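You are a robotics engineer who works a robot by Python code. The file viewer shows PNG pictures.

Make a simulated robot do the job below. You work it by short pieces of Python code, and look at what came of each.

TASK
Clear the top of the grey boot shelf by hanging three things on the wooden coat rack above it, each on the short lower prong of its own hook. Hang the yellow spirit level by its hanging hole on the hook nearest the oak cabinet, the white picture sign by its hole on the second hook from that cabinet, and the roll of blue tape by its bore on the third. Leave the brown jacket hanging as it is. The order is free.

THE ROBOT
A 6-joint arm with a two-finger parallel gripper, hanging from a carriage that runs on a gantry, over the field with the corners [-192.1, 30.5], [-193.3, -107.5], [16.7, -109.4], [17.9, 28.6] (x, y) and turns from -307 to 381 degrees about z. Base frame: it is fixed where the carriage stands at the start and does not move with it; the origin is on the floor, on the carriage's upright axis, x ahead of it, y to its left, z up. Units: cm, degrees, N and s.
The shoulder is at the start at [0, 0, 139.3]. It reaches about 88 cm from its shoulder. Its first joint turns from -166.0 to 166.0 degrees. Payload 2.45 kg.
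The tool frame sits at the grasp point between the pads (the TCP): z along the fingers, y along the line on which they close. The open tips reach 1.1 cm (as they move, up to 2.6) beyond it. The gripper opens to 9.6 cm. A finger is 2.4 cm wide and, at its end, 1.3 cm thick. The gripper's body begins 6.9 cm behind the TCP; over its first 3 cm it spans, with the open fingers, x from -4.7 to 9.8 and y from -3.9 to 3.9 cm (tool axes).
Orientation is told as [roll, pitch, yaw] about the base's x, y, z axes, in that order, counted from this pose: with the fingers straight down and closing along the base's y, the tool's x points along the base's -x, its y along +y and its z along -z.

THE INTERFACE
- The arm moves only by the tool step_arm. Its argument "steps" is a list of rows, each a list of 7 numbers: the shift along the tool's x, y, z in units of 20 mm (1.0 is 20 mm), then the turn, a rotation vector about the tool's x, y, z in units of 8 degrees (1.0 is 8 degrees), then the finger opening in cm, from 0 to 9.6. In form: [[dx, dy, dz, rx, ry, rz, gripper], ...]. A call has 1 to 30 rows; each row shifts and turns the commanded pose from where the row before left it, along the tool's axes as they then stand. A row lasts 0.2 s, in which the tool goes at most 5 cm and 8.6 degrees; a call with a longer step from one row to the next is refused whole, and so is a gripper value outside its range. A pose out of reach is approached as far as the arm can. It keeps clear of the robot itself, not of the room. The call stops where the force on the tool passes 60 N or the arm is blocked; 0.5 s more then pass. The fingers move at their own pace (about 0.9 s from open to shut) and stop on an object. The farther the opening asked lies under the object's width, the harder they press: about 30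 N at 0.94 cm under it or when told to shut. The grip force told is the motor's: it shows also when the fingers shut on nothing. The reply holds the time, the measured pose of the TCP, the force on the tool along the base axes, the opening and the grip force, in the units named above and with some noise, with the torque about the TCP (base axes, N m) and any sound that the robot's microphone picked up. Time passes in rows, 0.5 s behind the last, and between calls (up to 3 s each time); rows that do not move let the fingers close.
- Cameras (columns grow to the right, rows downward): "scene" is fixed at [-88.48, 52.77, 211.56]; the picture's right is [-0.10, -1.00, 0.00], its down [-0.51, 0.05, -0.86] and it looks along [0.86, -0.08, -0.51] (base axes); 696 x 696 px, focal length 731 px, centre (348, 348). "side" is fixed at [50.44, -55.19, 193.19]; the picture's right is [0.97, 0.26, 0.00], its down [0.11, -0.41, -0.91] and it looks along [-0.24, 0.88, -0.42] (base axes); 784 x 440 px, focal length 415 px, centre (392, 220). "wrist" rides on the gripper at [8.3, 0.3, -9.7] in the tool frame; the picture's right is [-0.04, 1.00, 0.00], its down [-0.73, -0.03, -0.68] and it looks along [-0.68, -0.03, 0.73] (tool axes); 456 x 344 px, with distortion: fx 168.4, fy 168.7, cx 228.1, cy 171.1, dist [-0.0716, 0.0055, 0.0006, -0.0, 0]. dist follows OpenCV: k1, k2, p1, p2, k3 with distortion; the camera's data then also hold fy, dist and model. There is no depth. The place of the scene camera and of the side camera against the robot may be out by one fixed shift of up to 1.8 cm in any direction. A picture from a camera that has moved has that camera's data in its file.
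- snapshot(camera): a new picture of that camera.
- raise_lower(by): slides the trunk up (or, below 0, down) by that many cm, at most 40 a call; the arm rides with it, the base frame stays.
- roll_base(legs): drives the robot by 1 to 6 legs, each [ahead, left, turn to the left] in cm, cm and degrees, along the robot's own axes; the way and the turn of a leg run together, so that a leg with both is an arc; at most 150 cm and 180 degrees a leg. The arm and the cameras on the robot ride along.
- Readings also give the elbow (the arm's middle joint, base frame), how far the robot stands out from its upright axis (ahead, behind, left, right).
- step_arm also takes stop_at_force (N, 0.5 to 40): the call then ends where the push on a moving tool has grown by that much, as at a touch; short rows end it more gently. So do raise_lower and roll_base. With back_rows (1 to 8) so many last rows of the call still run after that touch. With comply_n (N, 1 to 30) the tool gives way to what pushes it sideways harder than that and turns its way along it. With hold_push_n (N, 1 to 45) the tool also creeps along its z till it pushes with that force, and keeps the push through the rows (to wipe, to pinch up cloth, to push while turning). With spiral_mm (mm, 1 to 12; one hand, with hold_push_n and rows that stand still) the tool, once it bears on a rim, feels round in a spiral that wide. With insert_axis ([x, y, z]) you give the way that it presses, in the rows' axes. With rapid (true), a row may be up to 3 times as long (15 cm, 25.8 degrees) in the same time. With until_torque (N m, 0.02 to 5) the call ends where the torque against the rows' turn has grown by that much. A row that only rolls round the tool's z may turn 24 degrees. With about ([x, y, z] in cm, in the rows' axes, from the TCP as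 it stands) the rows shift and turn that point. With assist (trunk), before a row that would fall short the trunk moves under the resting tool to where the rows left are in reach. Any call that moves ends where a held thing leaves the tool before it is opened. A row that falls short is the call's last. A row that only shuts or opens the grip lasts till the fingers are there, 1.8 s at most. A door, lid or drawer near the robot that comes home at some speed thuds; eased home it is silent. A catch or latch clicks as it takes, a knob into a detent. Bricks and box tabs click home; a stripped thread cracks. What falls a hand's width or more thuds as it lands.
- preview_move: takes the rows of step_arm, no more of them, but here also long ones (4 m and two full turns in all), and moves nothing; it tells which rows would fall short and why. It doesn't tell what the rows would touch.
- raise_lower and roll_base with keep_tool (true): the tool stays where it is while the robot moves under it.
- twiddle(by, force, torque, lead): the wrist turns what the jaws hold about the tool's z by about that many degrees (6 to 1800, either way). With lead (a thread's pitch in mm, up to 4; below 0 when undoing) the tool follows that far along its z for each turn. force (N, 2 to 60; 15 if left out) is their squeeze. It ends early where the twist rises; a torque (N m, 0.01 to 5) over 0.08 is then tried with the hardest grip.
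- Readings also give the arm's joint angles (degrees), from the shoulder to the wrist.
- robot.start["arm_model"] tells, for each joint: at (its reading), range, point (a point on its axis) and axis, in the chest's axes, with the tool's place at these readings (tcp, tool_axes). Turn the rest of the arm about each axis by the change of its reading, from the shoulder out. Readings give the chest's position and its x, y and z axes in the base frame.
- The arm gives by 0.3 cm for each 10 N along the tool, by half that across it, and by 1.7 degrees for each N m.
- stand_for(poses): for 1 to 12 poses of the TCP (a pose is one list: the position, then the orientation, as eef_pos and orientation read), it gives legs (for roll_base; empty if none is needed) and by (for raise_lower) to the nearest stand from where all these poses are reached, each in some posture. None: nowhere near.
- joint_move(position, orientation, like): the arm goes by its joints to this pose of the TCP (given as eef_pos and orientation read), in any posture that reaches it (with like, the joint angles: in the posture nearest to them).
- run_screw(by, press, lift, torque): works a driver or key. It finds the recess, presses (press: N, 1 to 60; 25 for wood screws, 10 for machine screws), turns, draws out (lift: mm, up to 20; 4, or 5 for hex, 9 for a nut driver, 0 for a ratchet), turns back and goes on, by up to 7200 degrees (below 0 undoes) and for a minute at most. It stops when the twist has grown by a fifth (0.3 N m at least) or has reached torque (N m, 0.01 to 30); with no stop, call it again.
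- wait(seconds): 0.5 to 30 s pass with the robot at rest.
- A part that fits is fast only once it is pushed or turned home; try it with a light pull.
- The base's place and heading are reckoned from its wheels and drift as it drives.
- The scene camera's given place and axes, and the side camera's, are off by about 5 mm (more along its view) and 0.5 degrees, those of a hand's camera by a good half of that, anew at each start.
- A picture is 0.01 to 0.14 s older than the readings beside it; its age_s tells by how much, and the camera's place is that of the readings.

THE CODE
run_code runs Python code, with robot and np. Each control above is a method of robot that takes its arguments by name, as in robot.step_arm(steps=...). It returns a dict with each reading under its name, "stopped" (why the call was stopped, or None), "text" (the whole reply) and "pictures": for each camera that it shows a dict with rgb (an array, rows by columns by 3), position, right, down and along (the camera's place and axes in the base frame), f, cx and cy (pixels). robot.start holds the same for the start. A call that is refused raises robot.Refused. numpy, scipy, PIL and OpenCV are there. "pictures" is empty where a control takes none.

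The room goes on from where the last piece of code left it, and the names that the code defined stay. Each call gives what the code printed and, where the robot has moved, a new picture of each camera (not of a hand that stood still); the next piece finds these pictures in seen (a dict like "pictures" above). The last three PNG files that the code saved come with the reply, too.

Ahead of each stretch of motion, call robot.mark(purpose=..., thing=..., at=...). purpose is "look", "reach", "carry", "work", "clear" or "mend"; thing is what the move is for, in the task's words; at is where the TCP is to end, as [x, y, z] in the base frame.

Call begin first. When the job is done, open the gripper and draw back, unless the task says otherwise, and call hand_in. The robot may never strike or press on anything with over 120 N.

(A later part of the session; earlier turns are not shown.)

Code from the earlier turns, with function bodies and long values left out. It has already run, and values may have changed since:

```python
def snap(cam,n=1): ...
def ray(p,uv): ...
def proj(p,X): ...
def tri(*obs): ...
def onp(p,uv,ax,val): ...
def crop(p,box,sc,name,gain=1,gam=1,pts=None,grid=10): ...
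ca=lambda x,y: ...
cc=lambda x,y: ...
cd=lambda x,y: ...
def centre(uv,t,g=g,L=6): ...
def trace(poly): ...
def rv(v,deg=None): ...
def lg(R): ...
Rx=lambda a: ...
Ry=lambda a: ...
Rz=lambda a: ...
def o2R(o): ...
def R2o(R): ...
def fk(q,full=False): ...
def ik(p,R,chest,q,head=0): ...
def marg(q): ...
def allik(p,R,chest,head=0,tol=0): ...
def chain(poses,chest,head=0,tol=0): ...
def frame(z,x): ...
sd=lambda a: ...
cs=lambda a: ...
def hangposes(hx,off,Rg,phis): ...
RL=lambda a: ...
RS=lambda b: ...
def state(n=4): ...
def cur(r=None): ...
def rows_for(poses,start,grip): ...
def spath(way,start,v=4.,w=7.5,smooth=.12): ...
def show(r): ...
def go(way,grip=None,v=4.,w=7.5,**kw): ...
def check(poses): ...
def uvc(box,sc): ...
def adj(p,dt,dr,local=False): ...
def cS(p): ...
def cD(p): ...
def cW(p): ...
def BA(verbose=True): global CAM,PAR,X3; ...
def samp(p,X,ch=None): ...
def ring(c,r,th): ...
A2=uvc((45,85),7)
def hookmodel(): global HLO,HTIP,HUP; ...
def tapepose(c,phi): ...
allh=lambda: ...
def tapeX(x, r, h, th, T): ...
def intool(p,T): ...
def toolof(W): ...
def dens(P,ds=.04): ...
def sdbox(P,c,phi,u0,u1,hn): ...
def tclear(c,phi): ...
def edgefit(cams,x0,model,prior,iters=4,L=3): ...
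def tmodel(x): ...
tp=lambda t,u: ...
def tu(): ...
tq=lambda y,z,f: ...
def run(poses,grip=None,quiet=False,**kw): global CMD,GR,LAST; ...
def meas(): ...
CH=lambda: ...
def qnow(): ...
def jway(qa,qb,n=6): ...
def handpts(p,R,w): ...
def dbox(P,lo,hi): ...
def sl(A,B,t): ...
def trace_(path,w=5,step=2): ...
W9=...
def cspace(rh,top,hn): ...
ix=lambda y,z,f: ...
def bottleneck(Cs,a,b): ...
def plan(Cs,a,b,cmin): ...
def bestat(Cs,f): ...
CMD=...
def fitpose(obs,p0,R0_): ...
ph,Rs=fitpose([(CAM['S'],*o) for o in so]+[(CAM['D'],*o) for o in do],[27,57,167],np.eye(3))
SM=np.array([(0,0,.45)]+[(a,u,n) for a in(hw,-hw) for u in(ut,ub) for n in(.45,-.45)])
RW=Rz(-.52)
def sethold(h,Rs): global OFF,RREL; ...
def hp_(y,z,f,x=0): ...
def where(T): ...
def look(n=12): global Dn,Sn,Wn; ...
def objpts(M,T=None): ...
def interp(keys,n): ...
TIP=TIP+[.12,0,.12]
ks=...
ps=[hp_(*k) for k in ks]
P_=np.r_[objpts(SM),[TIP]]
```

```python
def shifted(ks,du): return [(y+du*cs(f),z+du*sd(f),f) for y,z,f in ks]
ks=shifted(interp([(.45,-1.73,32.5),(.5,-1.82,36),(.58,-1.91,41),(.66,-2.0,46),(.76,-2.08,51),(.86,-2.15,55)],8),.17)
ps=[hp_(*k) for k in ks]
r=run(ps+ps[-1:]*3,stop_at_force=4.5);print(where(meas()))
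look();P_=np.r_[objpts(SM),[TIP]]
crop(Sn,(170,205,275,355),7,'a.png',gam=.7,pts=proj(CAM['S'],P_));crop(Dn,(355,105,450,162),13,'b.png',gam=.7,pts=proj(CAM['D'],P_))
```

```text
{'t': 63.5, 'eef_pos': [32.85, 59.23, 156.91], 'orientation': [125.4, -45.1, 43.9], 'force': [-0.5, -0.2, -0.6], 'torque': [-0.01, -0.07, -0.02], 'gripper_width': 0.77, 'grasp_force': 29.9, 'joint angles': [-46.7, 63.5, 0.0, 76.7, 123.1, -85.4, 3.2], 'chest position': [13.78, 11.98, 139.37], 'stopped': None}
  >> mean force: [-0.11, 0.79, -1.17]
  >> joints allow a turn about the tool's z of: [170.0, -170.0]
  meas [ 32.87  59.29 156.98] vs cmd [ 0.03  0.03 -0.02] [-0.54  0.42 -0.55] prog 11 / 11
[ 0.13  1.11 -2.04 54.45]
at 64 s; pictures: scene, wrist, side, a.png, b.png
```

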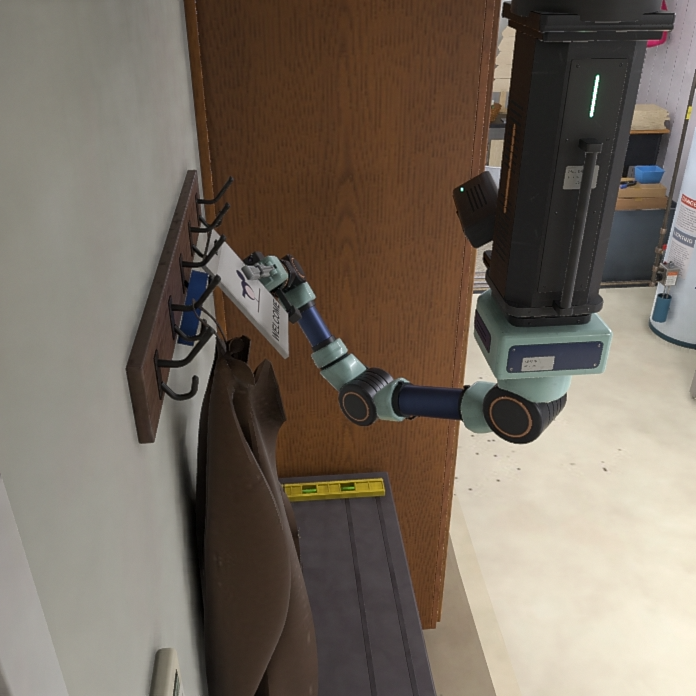

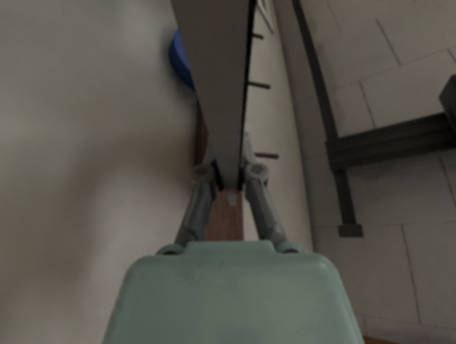

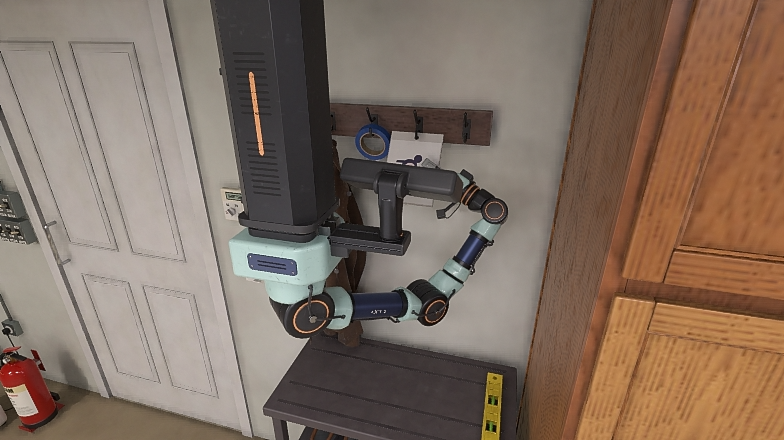

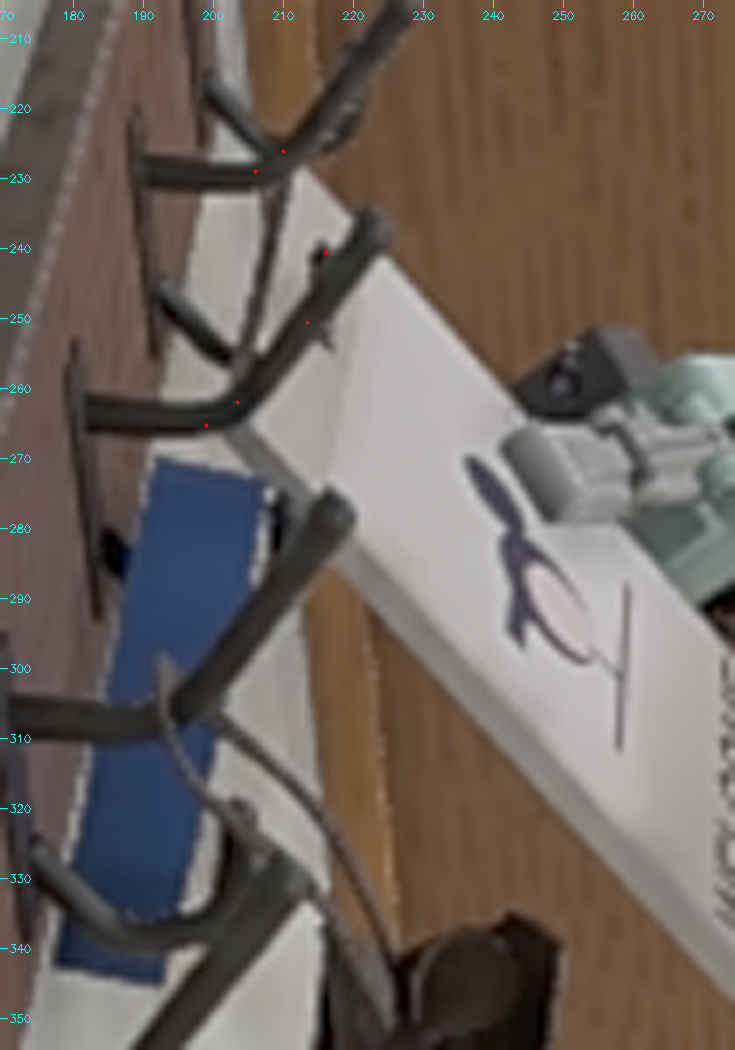

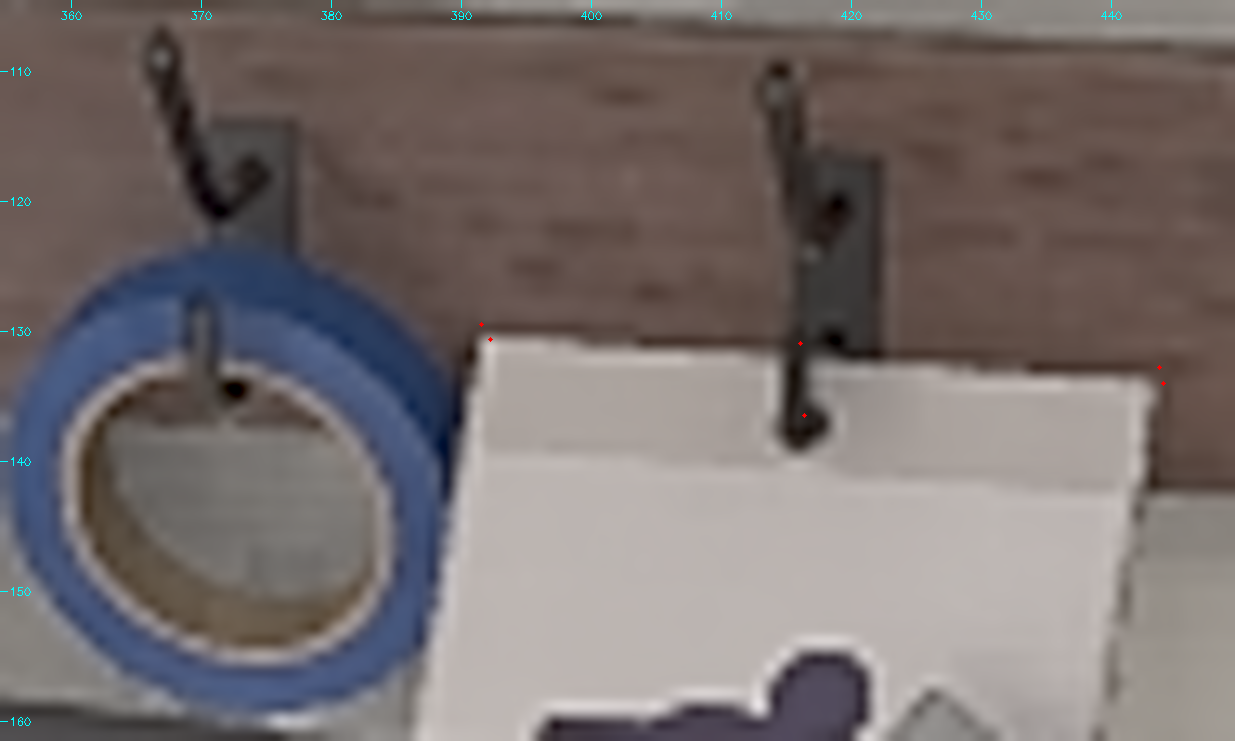

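```python
ks=shifted(interp([(.86,-2.15,55),(1.08,-2.28,63),(1.3,-2.37,70),(1.52,-2.43,76),(1.72,-2.46,81)],10),.23)
ps=[hp_(*k) for k in ks];check(ps);print(handpts(*ps[-1],3).max(0))
r=run(ps+ps[-1:]*3,stop_at_force=4.5);print(where(meas()))
look();P_=np.r_[objpts(SM),[TIP]]
crop(Sn,(160,205,285,385),6,'a.png',gam=.7,pts=proj(CAM['S'],P_));crop(Dn,(355,105,450,162),13,'b.png',gam=.7,pts=proj(CAM['D'],P_))
```

```text
check n 10 margin 17.0 maxjump 5.7 [-52.  72.   0.  49. 132. -98. -37.]
[ 54.52  67.33 157.87]
{'t': 66.3, 'eef_pos': [32.84, 63.38, 155.03], 'orientation': [161.8, -58.6, 14.8], 'force': [0.1, -0.1, -1.0], 'torque': [0.06, -0.07, -0.01], 'gripper_width': 0.77, 'grasp_force': 30.4, 'joint angles': [-52.2, 71.0, 0.0, 50.6, 131.6, -97.3, -36.3], 'chest position': [13.78, 11.98, 139.37], 'stopped': None}
  >> mean force: [-0.12, -0.03, -1.67]
  >> joints allow a turn about the tool's z of: [200.0, -130.0]
  meas [ 32.82  63.45 155.12] vs cmd [-0.05 -0.08 -0.07] [-0.57  0.39 -0.24] prog 13 / 13
[ 0.01  1.78 -2.29 80.43]
at 66 s; pictures: scene, wrist, side, a.png, b.png
```

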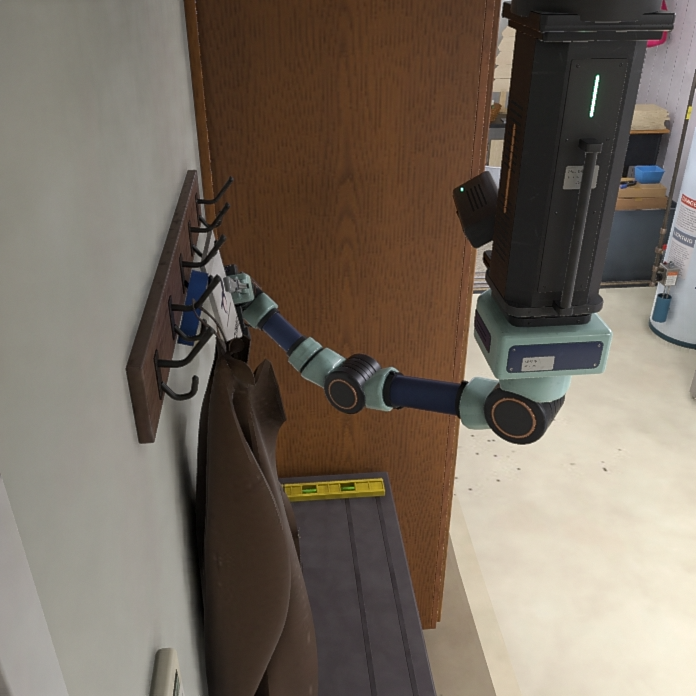

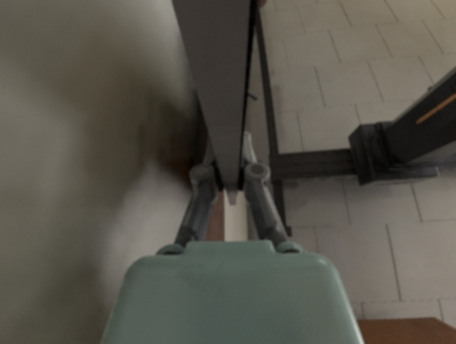

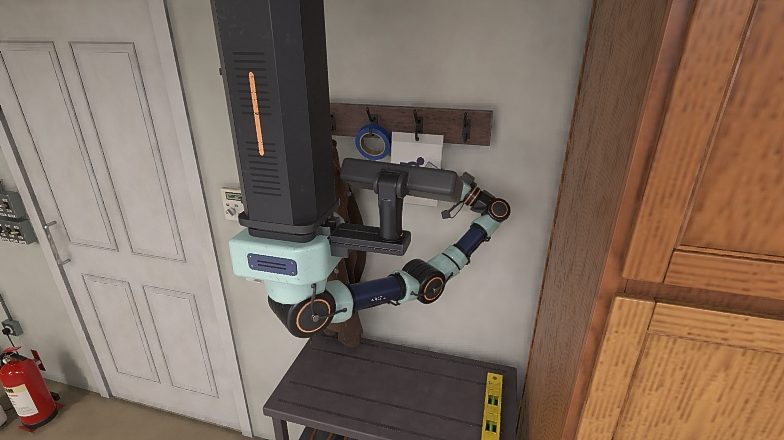

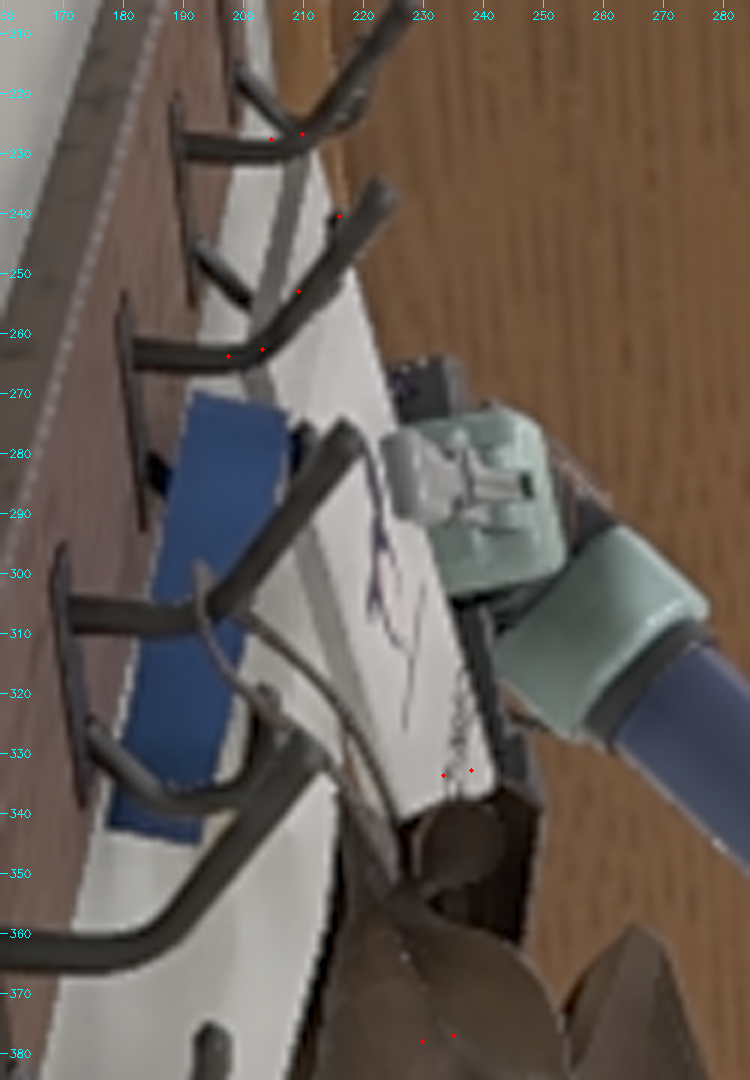

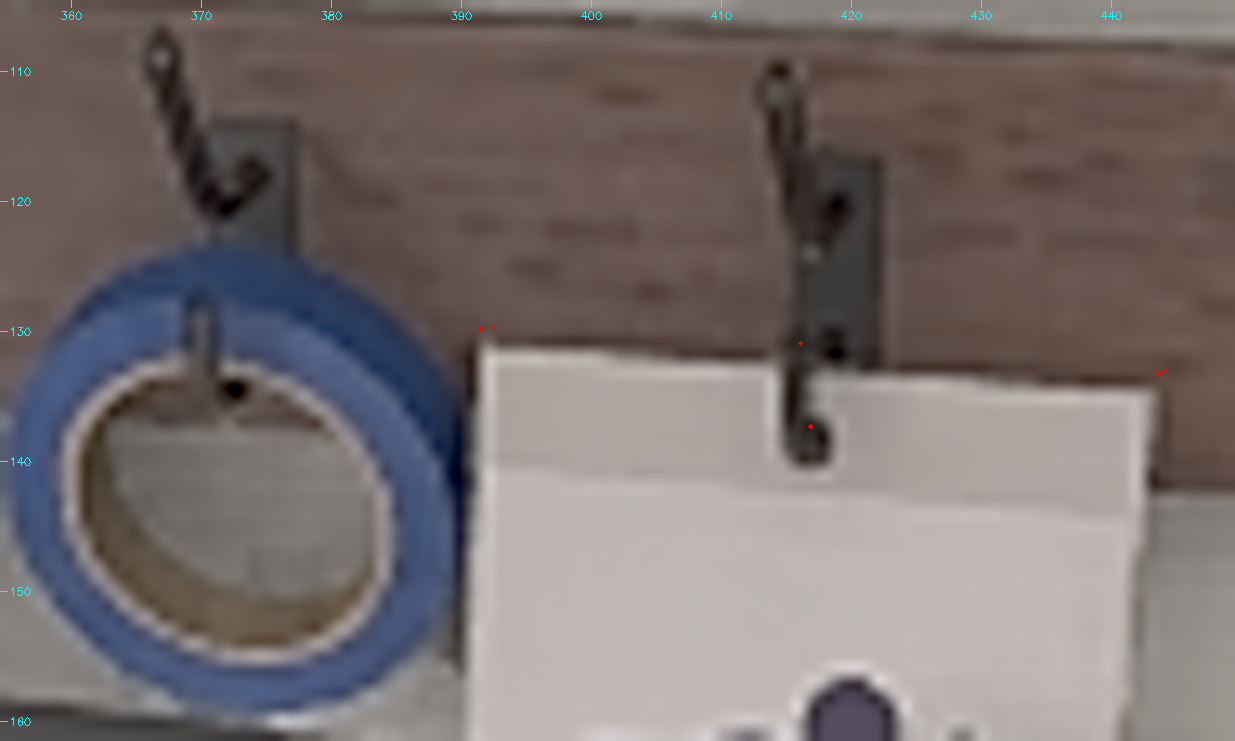

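```python
print('cab',onp(CAM['D'],(526,372),1,69.3),onp(CAM['D'],(591,0),1,69.3),onp(CAM['S'],(436,628),2,0))
p0,R0c=CMD;nn=R0c[:,1]
Rb=lambda a:rv(nn,-a)@R0c
print(R0c[:,2],Rb(20)[:,2])
way=[(p0+[3.5,.1,-.2],Rb(11)),(p0+[7.3,0,-.6],Rb(22)),(p0+[10,-6,-3],Rx(-14)@Rb(30))]
path=[CMD]*3+spath(way,CMD,v=1.6,w=5)
print(np.concatenate([handpts(p,R,3.2) for p,R in path]).max(0))
if check(path)>5 and Rb(20)[2,2]>R0c[2,2]:
    robot.mark(purpose='clear',thing='white picture sign',at=list(way[-1][0]))
    r=run(path,3.2)
    look();crop(Sn,(160,205,285,385),6,'a.png',gam=.7);crop(Dn,(345,100,520,230),6,'b.png',gam=.7)
```

```text
cab [69.65 69.3  78.43] [ 68.94  69.3  199.15] [78.03  4.77  0.  ]
[-0.87  0.09  0.49] [-0.64  0.12  0.75]
[ 58.31  67.37 157.92]
check n 14 margin 17.0 maxjump 7.6 [-43.  49.   0.  79. 140. -67. -17.]
{'t': 70.0, 'eef_pos': [42.92, 57.38, 152.23], 'orientation': [153.9, -27.3, 11.7], 'force': [0.5, -0.2, 0.2], 'torque': [0.03, 0.02, -0.01], 'gripper_width': 3.26, 'grasp_force': 0.0, 'joint angles': [-43.4, 48.2, 0.0, 80.2, 139.8, -66.2, -16.6], 'chest position': [13.78, 11.98, 139.37], 'stopped': None}
  >> joints allow a turn about the tool's z of: [180.0, -150.0]
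  meas [ 42.79  57.38 152.21] vs cmd [-0.08 -0.14  0.02] [-0.32  0.58 -0.38] prog 14 / 14
at 70 s; pictures: scene, wrist, side, a.png, b.png
```

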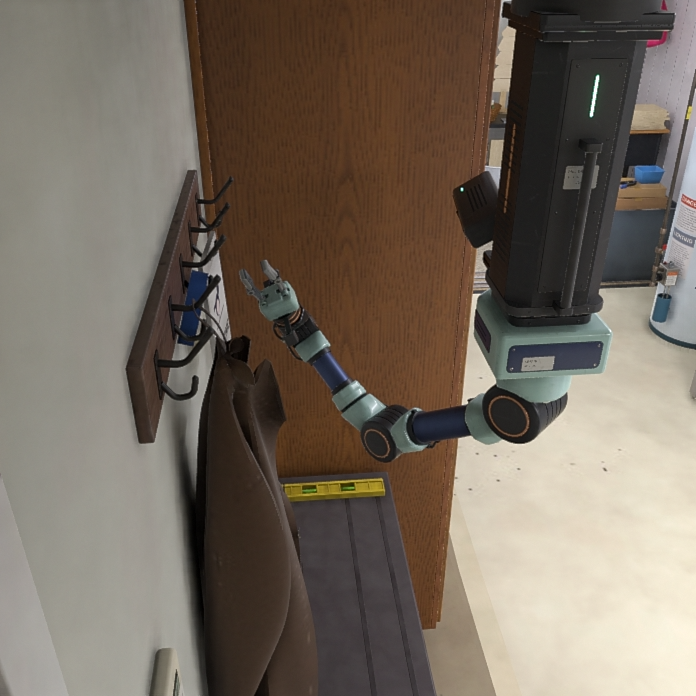

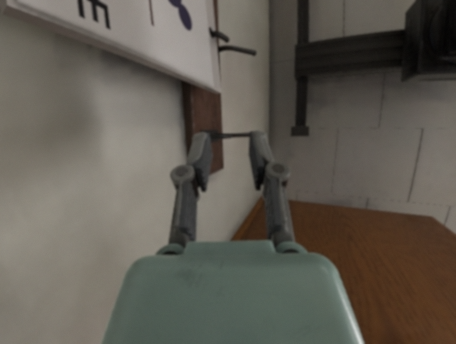

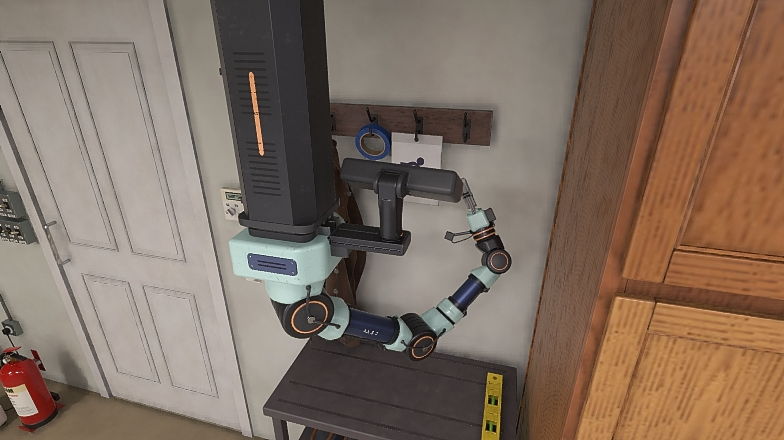

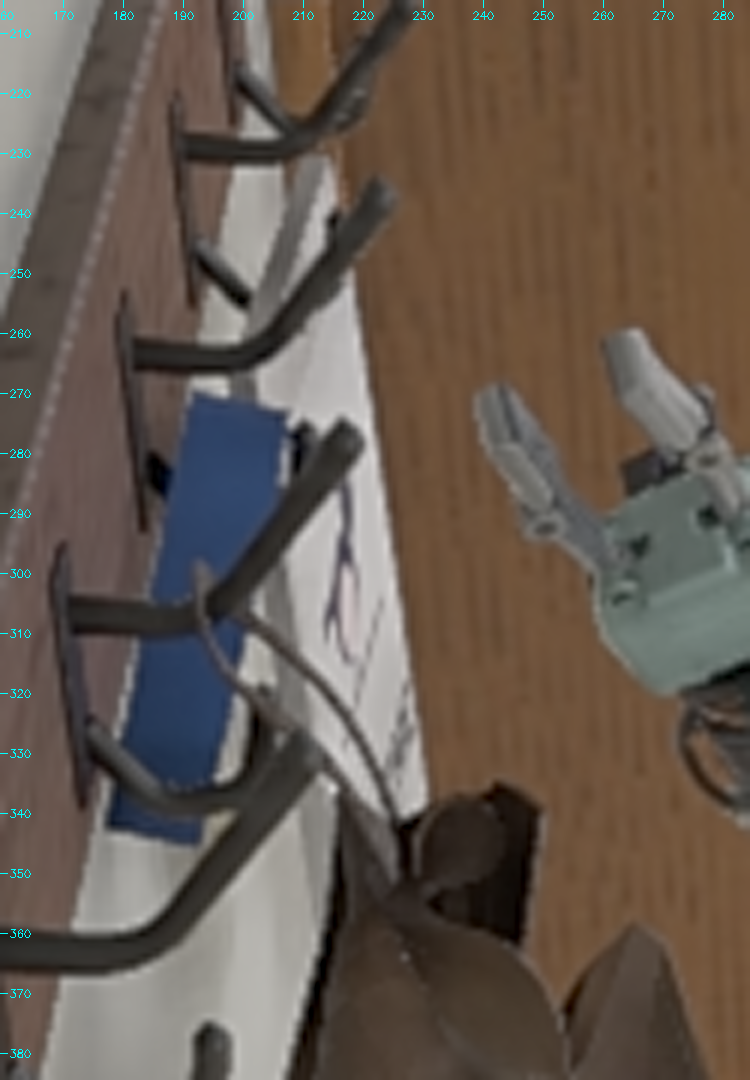

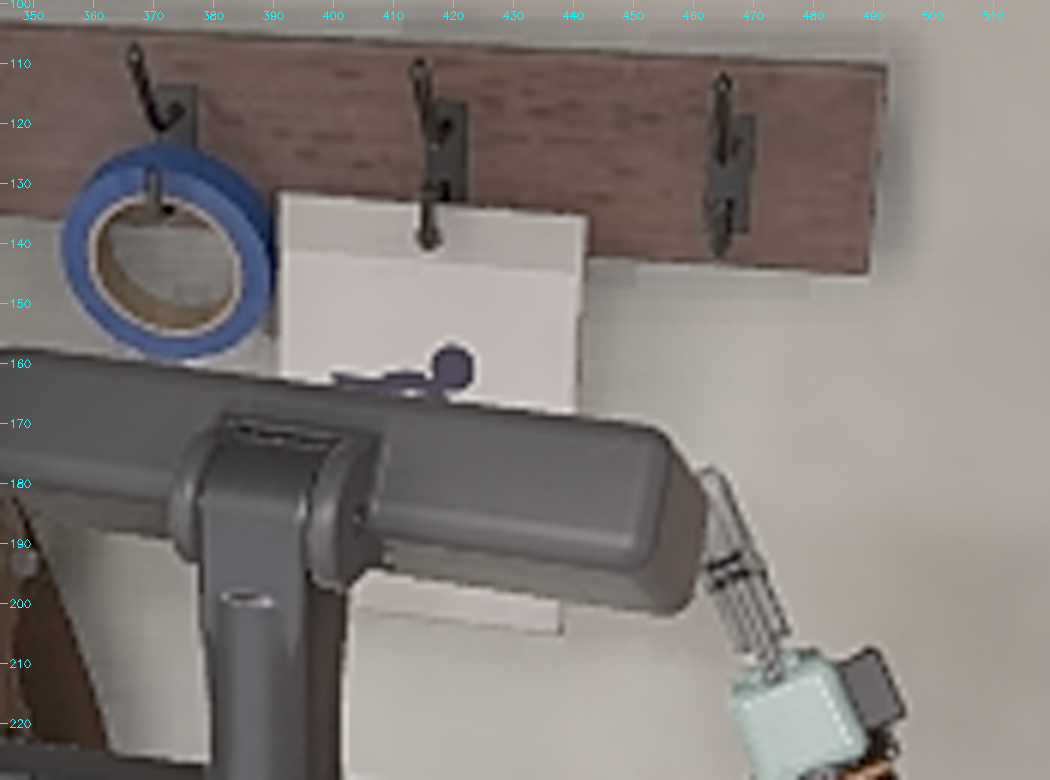

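```python
FS=np.arange(-30,90.1,2.5);YS=np.arange(-4,3.2,.05)
for rh,top,hn in[(.66,2.05,.9),(.66,2.05,1.0)]:
    CL=cspace(rh,top,hn);a=bestat(CL,75);b=ix(-3.4,1.,10);bn=bottleneck(CL,a,b);print(rh,top,hn,CL[a],CL[b],bn)
    print(plan(CL,a,b,bn-.02)[::8])
qa=qnow();RLv=Rz(-.7)@RL(37);qb=ik([58.1,52,93],RLv,CH(),[-22,35,0,55,60,-60,100],.3)[0];print(qa,qb)
for p,R in jway(qa,qb,8):print(p,R[:,2],handpts(p,R,7.5).max(0))
```

```text
0.66 2.05 0.9 0.09610832 0.9618144 0.046875
[[-3.4   1.   10.    0.96]
 [-3.    0.85 30.    0.99]
 [-2.6   0.55 45.    0.98]
 [-2.2   0.45 62.5   0.88]
 [-1.8   0.45 62.5   0.58]
 [-1.4   0.45 62.5   0.34]
 [-1.    0.4  62.5   0.19]
 [-0.6   0.25 50.    0.12]
 [-0.2  -0.1  35.    0.09]
 [-0.   -0.25 15.    0.25]
 [ 0.1  -0.65 12.5   0.27]
 [ 0.25 -1.05 17.5   0.22]
 [ 0.45 -1.45 30.    0.11]
 [ 0.75 -1.85 45.    0.08]
 [ 1.15 -2.15 62.5   0.08]]
0.66 2.05 1.0 0.03832546 0.9132556 0.01953125
[[-3.4   1.   10.    0.91]
 [-3.    0.95 30.    0.97]
 [-2.6   0.6  47.5   0.97]
 [-2.2   0.55 60.    0.8 ]
 [-1.8   0.55 60.    0.52]
 [-1.4   0.55 60.    0.3 ]
 [-1.    0.45 60.    0.18]
 [-0.6   0.25 47.5   0.09]
 [-0.2  -0.15 35.    0.06]
 [ 0.05 -0.35 15.    0.25]
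 [ 0.15 -0.75 15.    0.26]
 [ 0.3  -1.15 22.5   0.17]
 [ 0.55 -1.55 35.    0.06]
 [ 0.9  -1.95 50.    0.03]
 [ 1.3  -2.15 67.5   0.04]]
[-43.11  48.85   0.    78.9  140.2  -67.4  -17.4 ] [-26.56  26.3    0.    65.07  49.22 -69.21 108.56]
[ 44.88  60.59 146.39] [-0.48  0.54  0.69] [ 60.07  66.22 151.76]
[ 47.24  62.86 139.76] [-0.42  0.72  0.56] [ 61.9   67.88 145.43]
[ 49.77  64.09 132.44] [-0.35  0.85  0.39] [ 63.55  68.13 138.19]
[ 52.27  64.14 124.62] [-0.27  0.94  0.2 ] [ 64.82  67.06 130.02]
[ 54.51  62.93 116.51] [-0.18  0.98 -0.01] [ 65.53  66.23 124.61]
[ 56.33  60.44 108.37] [-0.11  0.97 -0.22] [ 65.49  64.05 120.03]
[ 57.56  56.76 100.45] [-0.04  0.91 -0.42] [ 64.6   60.24 115.2 ]
[58.1 52.  93. ] [ 0.01  0.8  -0.6 ] [ 64.14  54.78 110.23]
at 70 s; pictures: none, as the robot has not moved
```

```python
way=[(p-np.array([2.5,7,0])*np.sin(np.pi*(i+1)/8)**.8,R) for i,(p,R) in enumerate(jway(qa,qb,8)[:-1])]+[(np.array([58.1,51.5,91.5]),RLv)]
path=spath(way,CMD);print(np.concatenate([handpts(p,R,7.5) for p,R in path]).max(0))
if check(path)>5:
    robot.mark(purpose='reach',thing='yellow spirit level',at=[58.05,46,84.9])
    r=run(path,7.2)
    W13=snap('wrist',20);T13=toolof(W13);S13=snap('scene',8);D13=snap('side',8)
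    crop(W13,(0,0,456,344),3,'a.png',gam=.75,grid=20,pts=proj(cW(W13),[X3[n] for n in('lv1','lv2','lv5','shc')]));crop(W13,(190,40,265,135),11,'b.png',gam=.8)
```

```text
[ 64.14  63.25 156.18]
check n 23 margin 25.0 maxjump 8.5 [-26.  26.   0.  62.  50. -68. 106.]
{'t': 75.0, 'eef_pos': [57.3, 50.88, 91.06], 'orientation': [-1.0, 52.5, -91.5], 'force': [-0.4, -0.7, 1.2], 'torque': [0.01, 0.02, 0.02], 'gripper_width': 7.24, 'grasp_force': 0.1, 'joint angles': [-26.0, 24.6, 0.0, 64.7, 49.6, -69.0, 106.9], 'chest position': [13.78, 11.98, 139.37], 'stopped': None}
  >> joints allow a turn about the tool's z of: [60.0, -280.0]
  meas [57.43 50.96 91.09] vs cmd [-0.67 -0.54 -0.41] [-0.56  0.57  0.18] prog 23 / 23
at 75 s; pictures: scene, wrist, side, a.png, b.png
```

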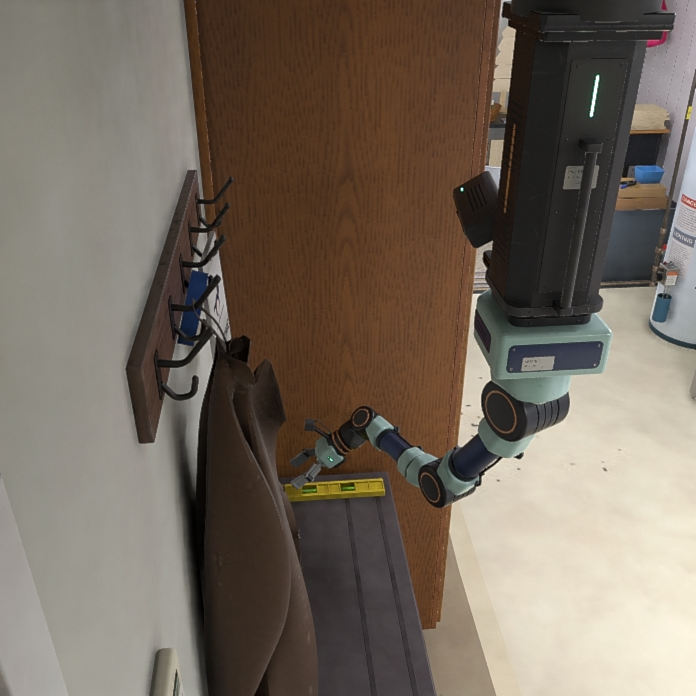

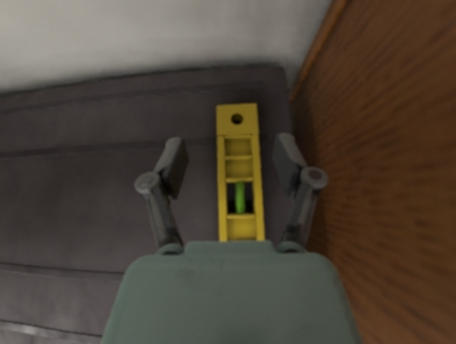

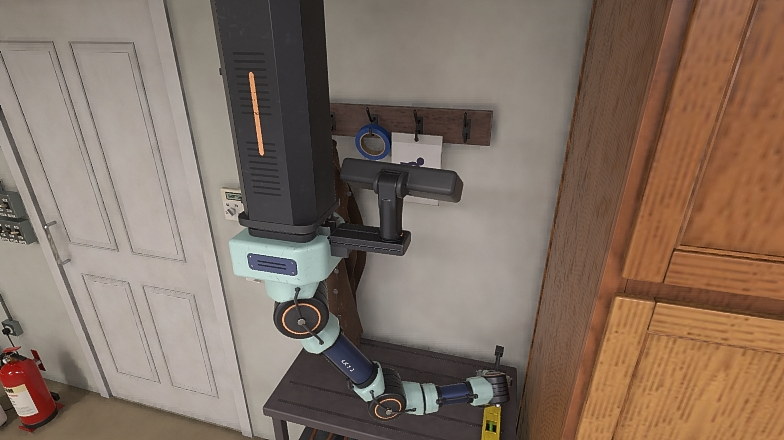

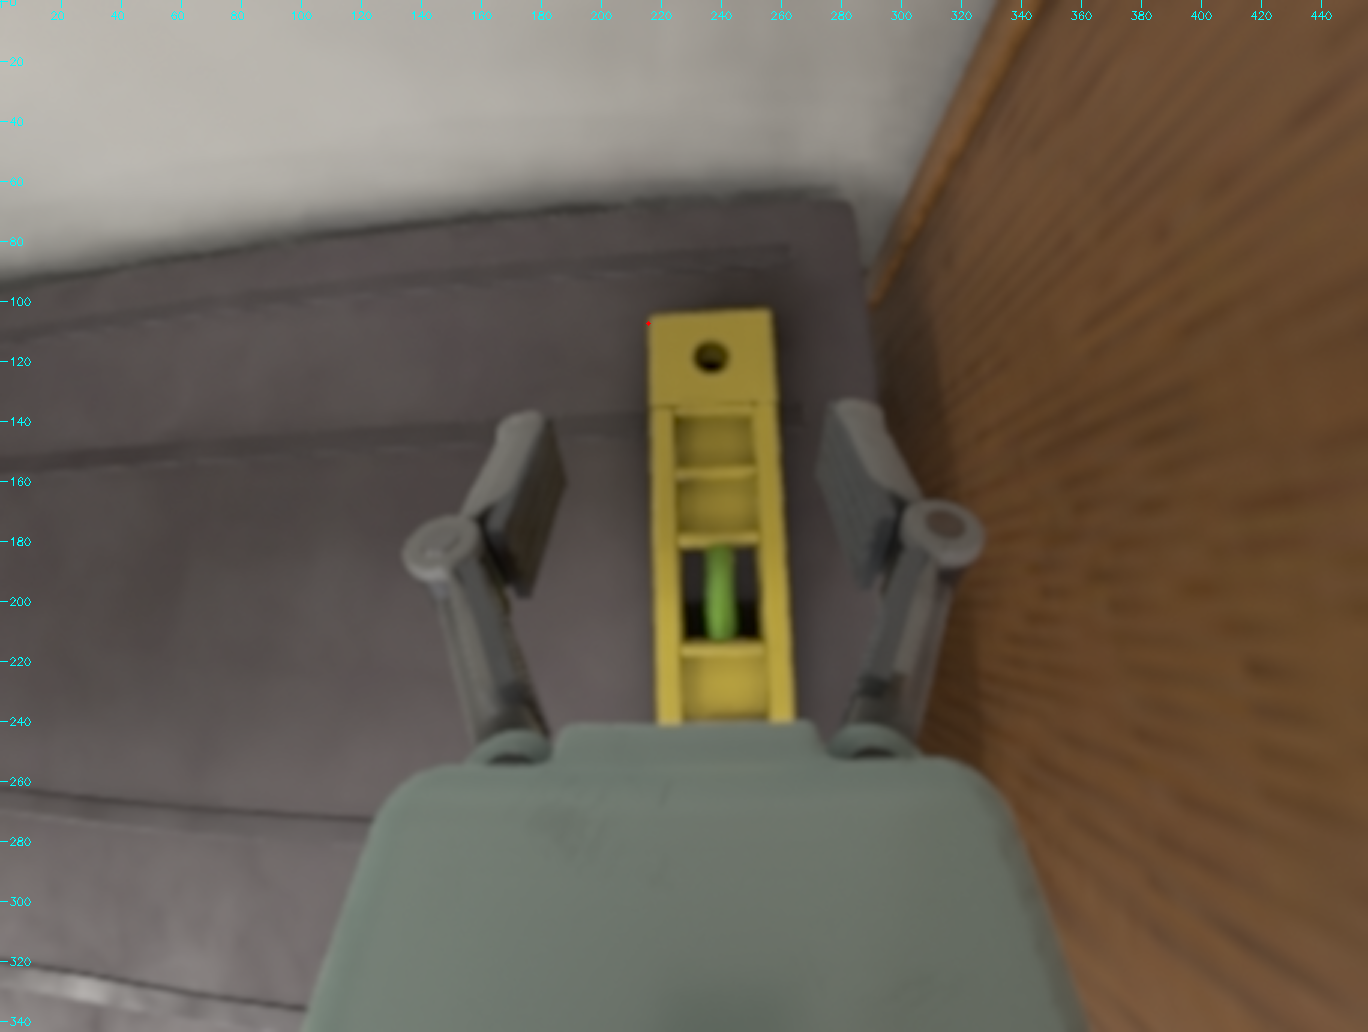

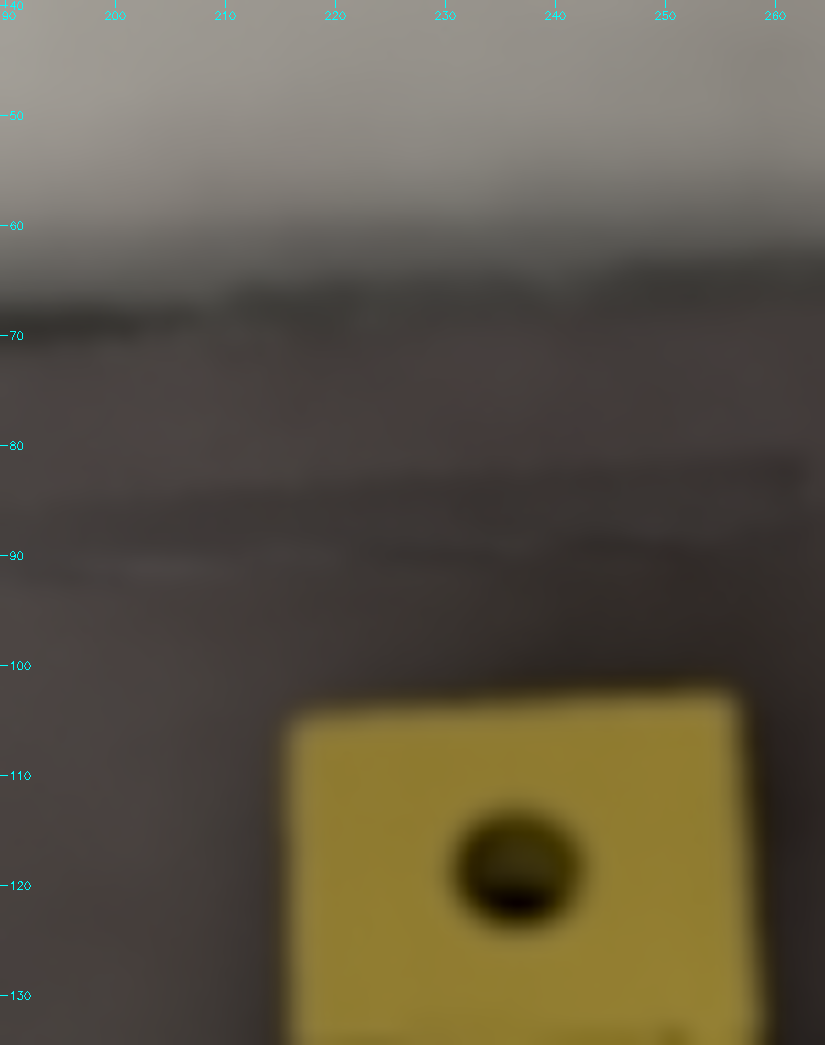

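```python
CMD=meas();w=cW(W13);a13=uvc((190,40),11);zt=84.25
for n,xy in dict(c1=(285,712),c2=(740,686),hl=(449,873),hr=(585,869),ht=(516,809),hb=(518,934),hc=(517,871)).items():print(n,onp(w,a13(*xy),2,zt))
for xy in[(657,720),(795,716),(650,407),(778,402)]:print(onp(w,(xy[0]/3-.5,xy[1]/3-.5),2,zt))
# thickness from the edge-on picture and the close picture of the tail
for uv in[(236.7,146),(229.3,147.5)]:print(onp(cW(W9),uv,0,57))
w2=CAM['W2'];print('tail',onp(w2,A2(330,108),1,28.6),onp(w2,A2(300,216),1,28.6),onp(w2,A2(330,108),2,82.35))
for z in(84.1,84.2,84.3,84.4):print(z,'far edge',onp(w2,A2(300,470),2,z),'near bottom',onp(w2,A2(720,340),2,82.35))
g13=W13['flt'][...,0];print(g13[118,227:246].round());print(g13[99:128,236].round())
crop(W13,(208,96,266,146),20,'a.png',gam=.5)
for ch in([13.8,12,139.4],[6,6,139.4],[4,3,139.4]):
  for al in(30,37):
    r=chain(hangposes(41.25,[0,-11,1.6],RL(al),range(85,14,-10)),np.array(ch),tol=15)
    for x in r[:1]:print(ch,al,round(x[0]),x[1][[0,3,5,6,7]].round().tolist())
```

```text
c1 [55.69 60.11 84.25]
c2 [60.9  60.11 84.25]
hl [57.49 57.99 84.25]
hr [59.01 57.94 84.25]
ht [58.28 58.72 84.25]
hb [58.23 57.21 84.25]
hc [58.25 57.96 84.25]
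[55.64 43.92 84.25]
[60.69 43.91 84.25]
[55.7  55.96 84.25]
[60.84 55.89 84.25]
[57.   28.65 84.48]
[57.   28.3  82.41]
tail [57.96 28.6  82.66] [57.44 28.6  84.34] [58.26 28.79 82.35]
84.1 far edge [60.64 32.44 84.1 ] near bottom [55.59 32.42 82.35]
84.2 far edge [60.49 32.32 84.2 ] near bottom [55.59 32.42 82.35]
84.3 far edge [60.35 32.21 84.3 ] near bottom [55.59 32.42 82.35]
84.4 far edge [60.21 32.09 84.4 ] near bottom [55.59 32.42 82.35]
[124. 124. 118. 100.  68.  38.  29.  31.  35.  38.  40.  41.  42.  43.  50.  70.  98. 117. 125.]
[ 33.  32.  31.  37.  58.  88. 112. 122. 124. 124. 124. 124. 122. 112.  91.  63.  45.  40.  40.  38.  31.  19.   8.   9.  36.  76. 110. 125. 127.]
[13.8, 12, 139.4] 30 -18 [[-54.0, 37.0, 0.0, 103.0, 118.0, -22.0, 91.0], [-42.0, 46.0, 0.0, 124.0, 52.0, -59.0, 172.0], [-36.0, 66.0, 0.0, 121.0, 54.0, -89.0, 186.0], [-34.0, 76.0, 0.0, 115.0, 57.0, -101.0, 189.0], [-34.0, 86.0, 0.0, 105.0, 59.0, -111.0, 190.0]]
[13.8, 12, 139.4] 37 -17 [[-52.0, 37.0, 0.0, 107.0, 91.0, -24.0, 119.0], [-41.0, 50.0, 0.0, 124.0, 51.0, -68.0, 175.0], [-36.0, 70.0, 0.0, 118.0, 55.0, -97.0, 187.0], [-35.0, 80.0, 0.0, 110.0, 58.0, -108.0, 189.0], [-36.0, 90.0, 0.0, 100.0, 58.0, -118.0, 189.0]]
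[6, 6, 139.4] 30 -2 [[-51.0, 50.0, 0.0, 76.0, 138.0, -33.0, 70.0], [-41.0, 53.0, 0.0, 102.0, 62.0, -51.0, 156.0], [-36.0, 68.0, 0.0, 101.0, 55.0, -79.0, 171.0], [-35.0, 77.0, 0.0, 95.0, 55.0, -91.0, 174.0], [-35.0, 87.0, 0.0, 85.0, 54.0, -101.0, 174.0]]
[6, 6, 139.4] 37 -2 [[-50.0, 49.0, 0.0, 82.0, 119.0, -29.0, 90.0], [-40.0, 56.0, 0.0, 102.0, 58.0, -59.0, 161.0], [-36.0, 72.0, 0.0, 98.0, 54.0, -86.0, 172.0], [-35.0, 82.0, 0.0, 91.0, 54.0, -97.0, 174.0], [-36.0, 92.0, 0.0, 80.0, 52.0, -107.0, 173.0]]
[4, 3, 139.4] 30 3 [[-51.0, 56.0, 0.0, 63.0, 145.0, -38.0, 62.0], [-42.0, 56.0, 0.0, 93.0, 66.0, -48.0, 149.0], [-38.0, 70.0, 0.0, 93.0, 55.0, -75.0, 166.0], [-37.0, 79.0, 0.0, 87.0, 53.0, -87.0, 169.0], [-37.0, 89.0, 0.0, 77.0, 51.0, -96.0, 169.0]]
[4, 3, 139.4] 37 3 [[-50.0, 54.0, 0.0, 70.0, 127.0, -33.0, 80.0], [-41.0, 59.0, 0.0, 94.0, 60.0, -56.0, 155.0], [-38.0, 74.0, 0.0, 90.0, 53.0, -82.0, 167.0], [-37.0, 84.0, 0.0, 82.0, 51.0, -93.0, 169.0], [-38.0, 94.0, 0.0, 70.0, 49.0, -102.0, 167.0]]
at 75 s; pictures: a.png
```

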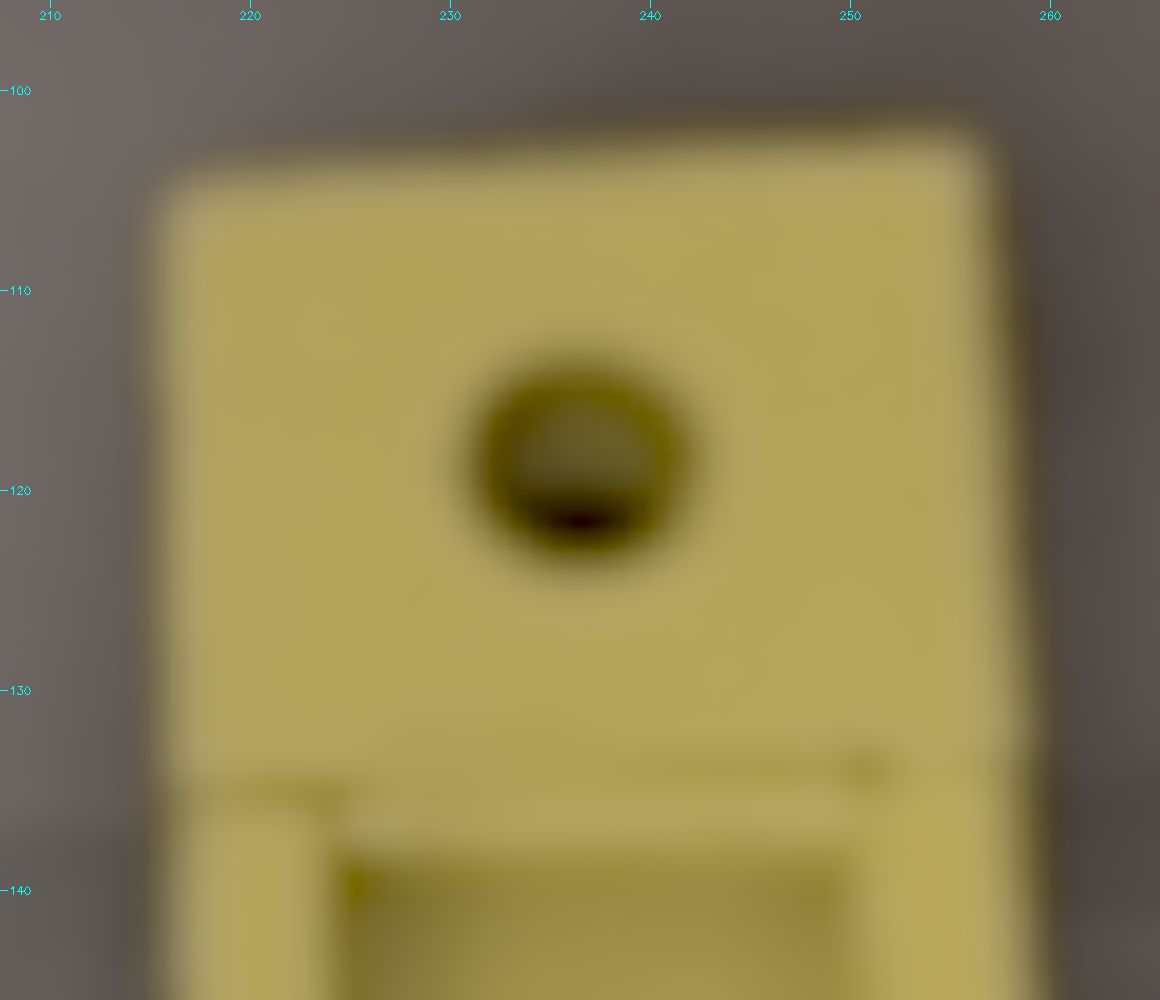

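```python
RLv=Rz(-.5)@RL(35);pl=np.array([58.18,46.5,85.0])
robot.mark(purpose='reach',thing='yellow spirit level',at=list(pl))
path=spath([(pl+[0,.6,2.6],RLv),(pl,RLv)],CMD,v=1.3);check(path)
r=run(path,stop_at_force=5)
W14=snap('wrist',16);T14=toolof(W14)
if not r['stopped']:
    r=run([CMD],2.6)
W15=snap('wrist',20);T15=toolof(W15);S15=snap('scene',8)
crop(W15,(150,0,310,200),6,'a.png',gam=.75,grid=20);crop(S15,(280,420,400,510),8,'b.png',gam=.7);crop(W15,(200,15,256,75),16,'c.png',gam=.7)
```

```text
check n 9 margin 46.3 maxjump 3.1 [-20.  26.   0.  49.  58. -65.  89.]
{'t': 78.7, 'eef_pos': [58.01, 46.27, 85.3], 'orientation': [0.3, 55.0, -90.4], 'force': [-0.6, 0.1, 0.1], 'torque': [-0.02, -0.04, -0.03], 'gripper_width': 7.24, 'grasp_force': 0.0, 'joint angles': [-20.1, 25.0, 0.0, 51.3, 57.5, -65.2, 90.0], 'chest position': [13.77, 11.98, 139.37], 'stopped': None}
  >> joints allow a turn about the tool's z of: [80.0, -260.0]
  meas [58.16 46.31 85.31] vs cmd [-0.02 -0.19  0.31] [ 0.03 -0.29 -0.03] prog 9 / 9
{'t': 79.5, 'eef_pos': [58.02, 46.27, 85.3], 'orientation': [0.3, 55.0, -90.4], 'force': [-0.2, 0.8, 0.6], 'torque': [0.07, -0.02, 0.01], 'gripper_width': 4.99, 'grasp_force': 29.5, 'joint angles': [-20.1, 25.0, 0.0, 51.3, 57.5, -65.1, 90.0], 'chest position': [13.78, 11.98, 139.37], 'stopped': None}
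  >> mean force: [0.11, 0.19, 0.01]
  >> joints allow a turn about the tool's z of: [80.0, -260.0]
  meas [58.17 46.31 85.31] vs cmd [-0.01 -0.19  0.31] [ 0.01 -0.29 -0.06] prog 1 / 1
at 80 s; pictures: scene, wrist, side, a.png, b.png, c.png
```

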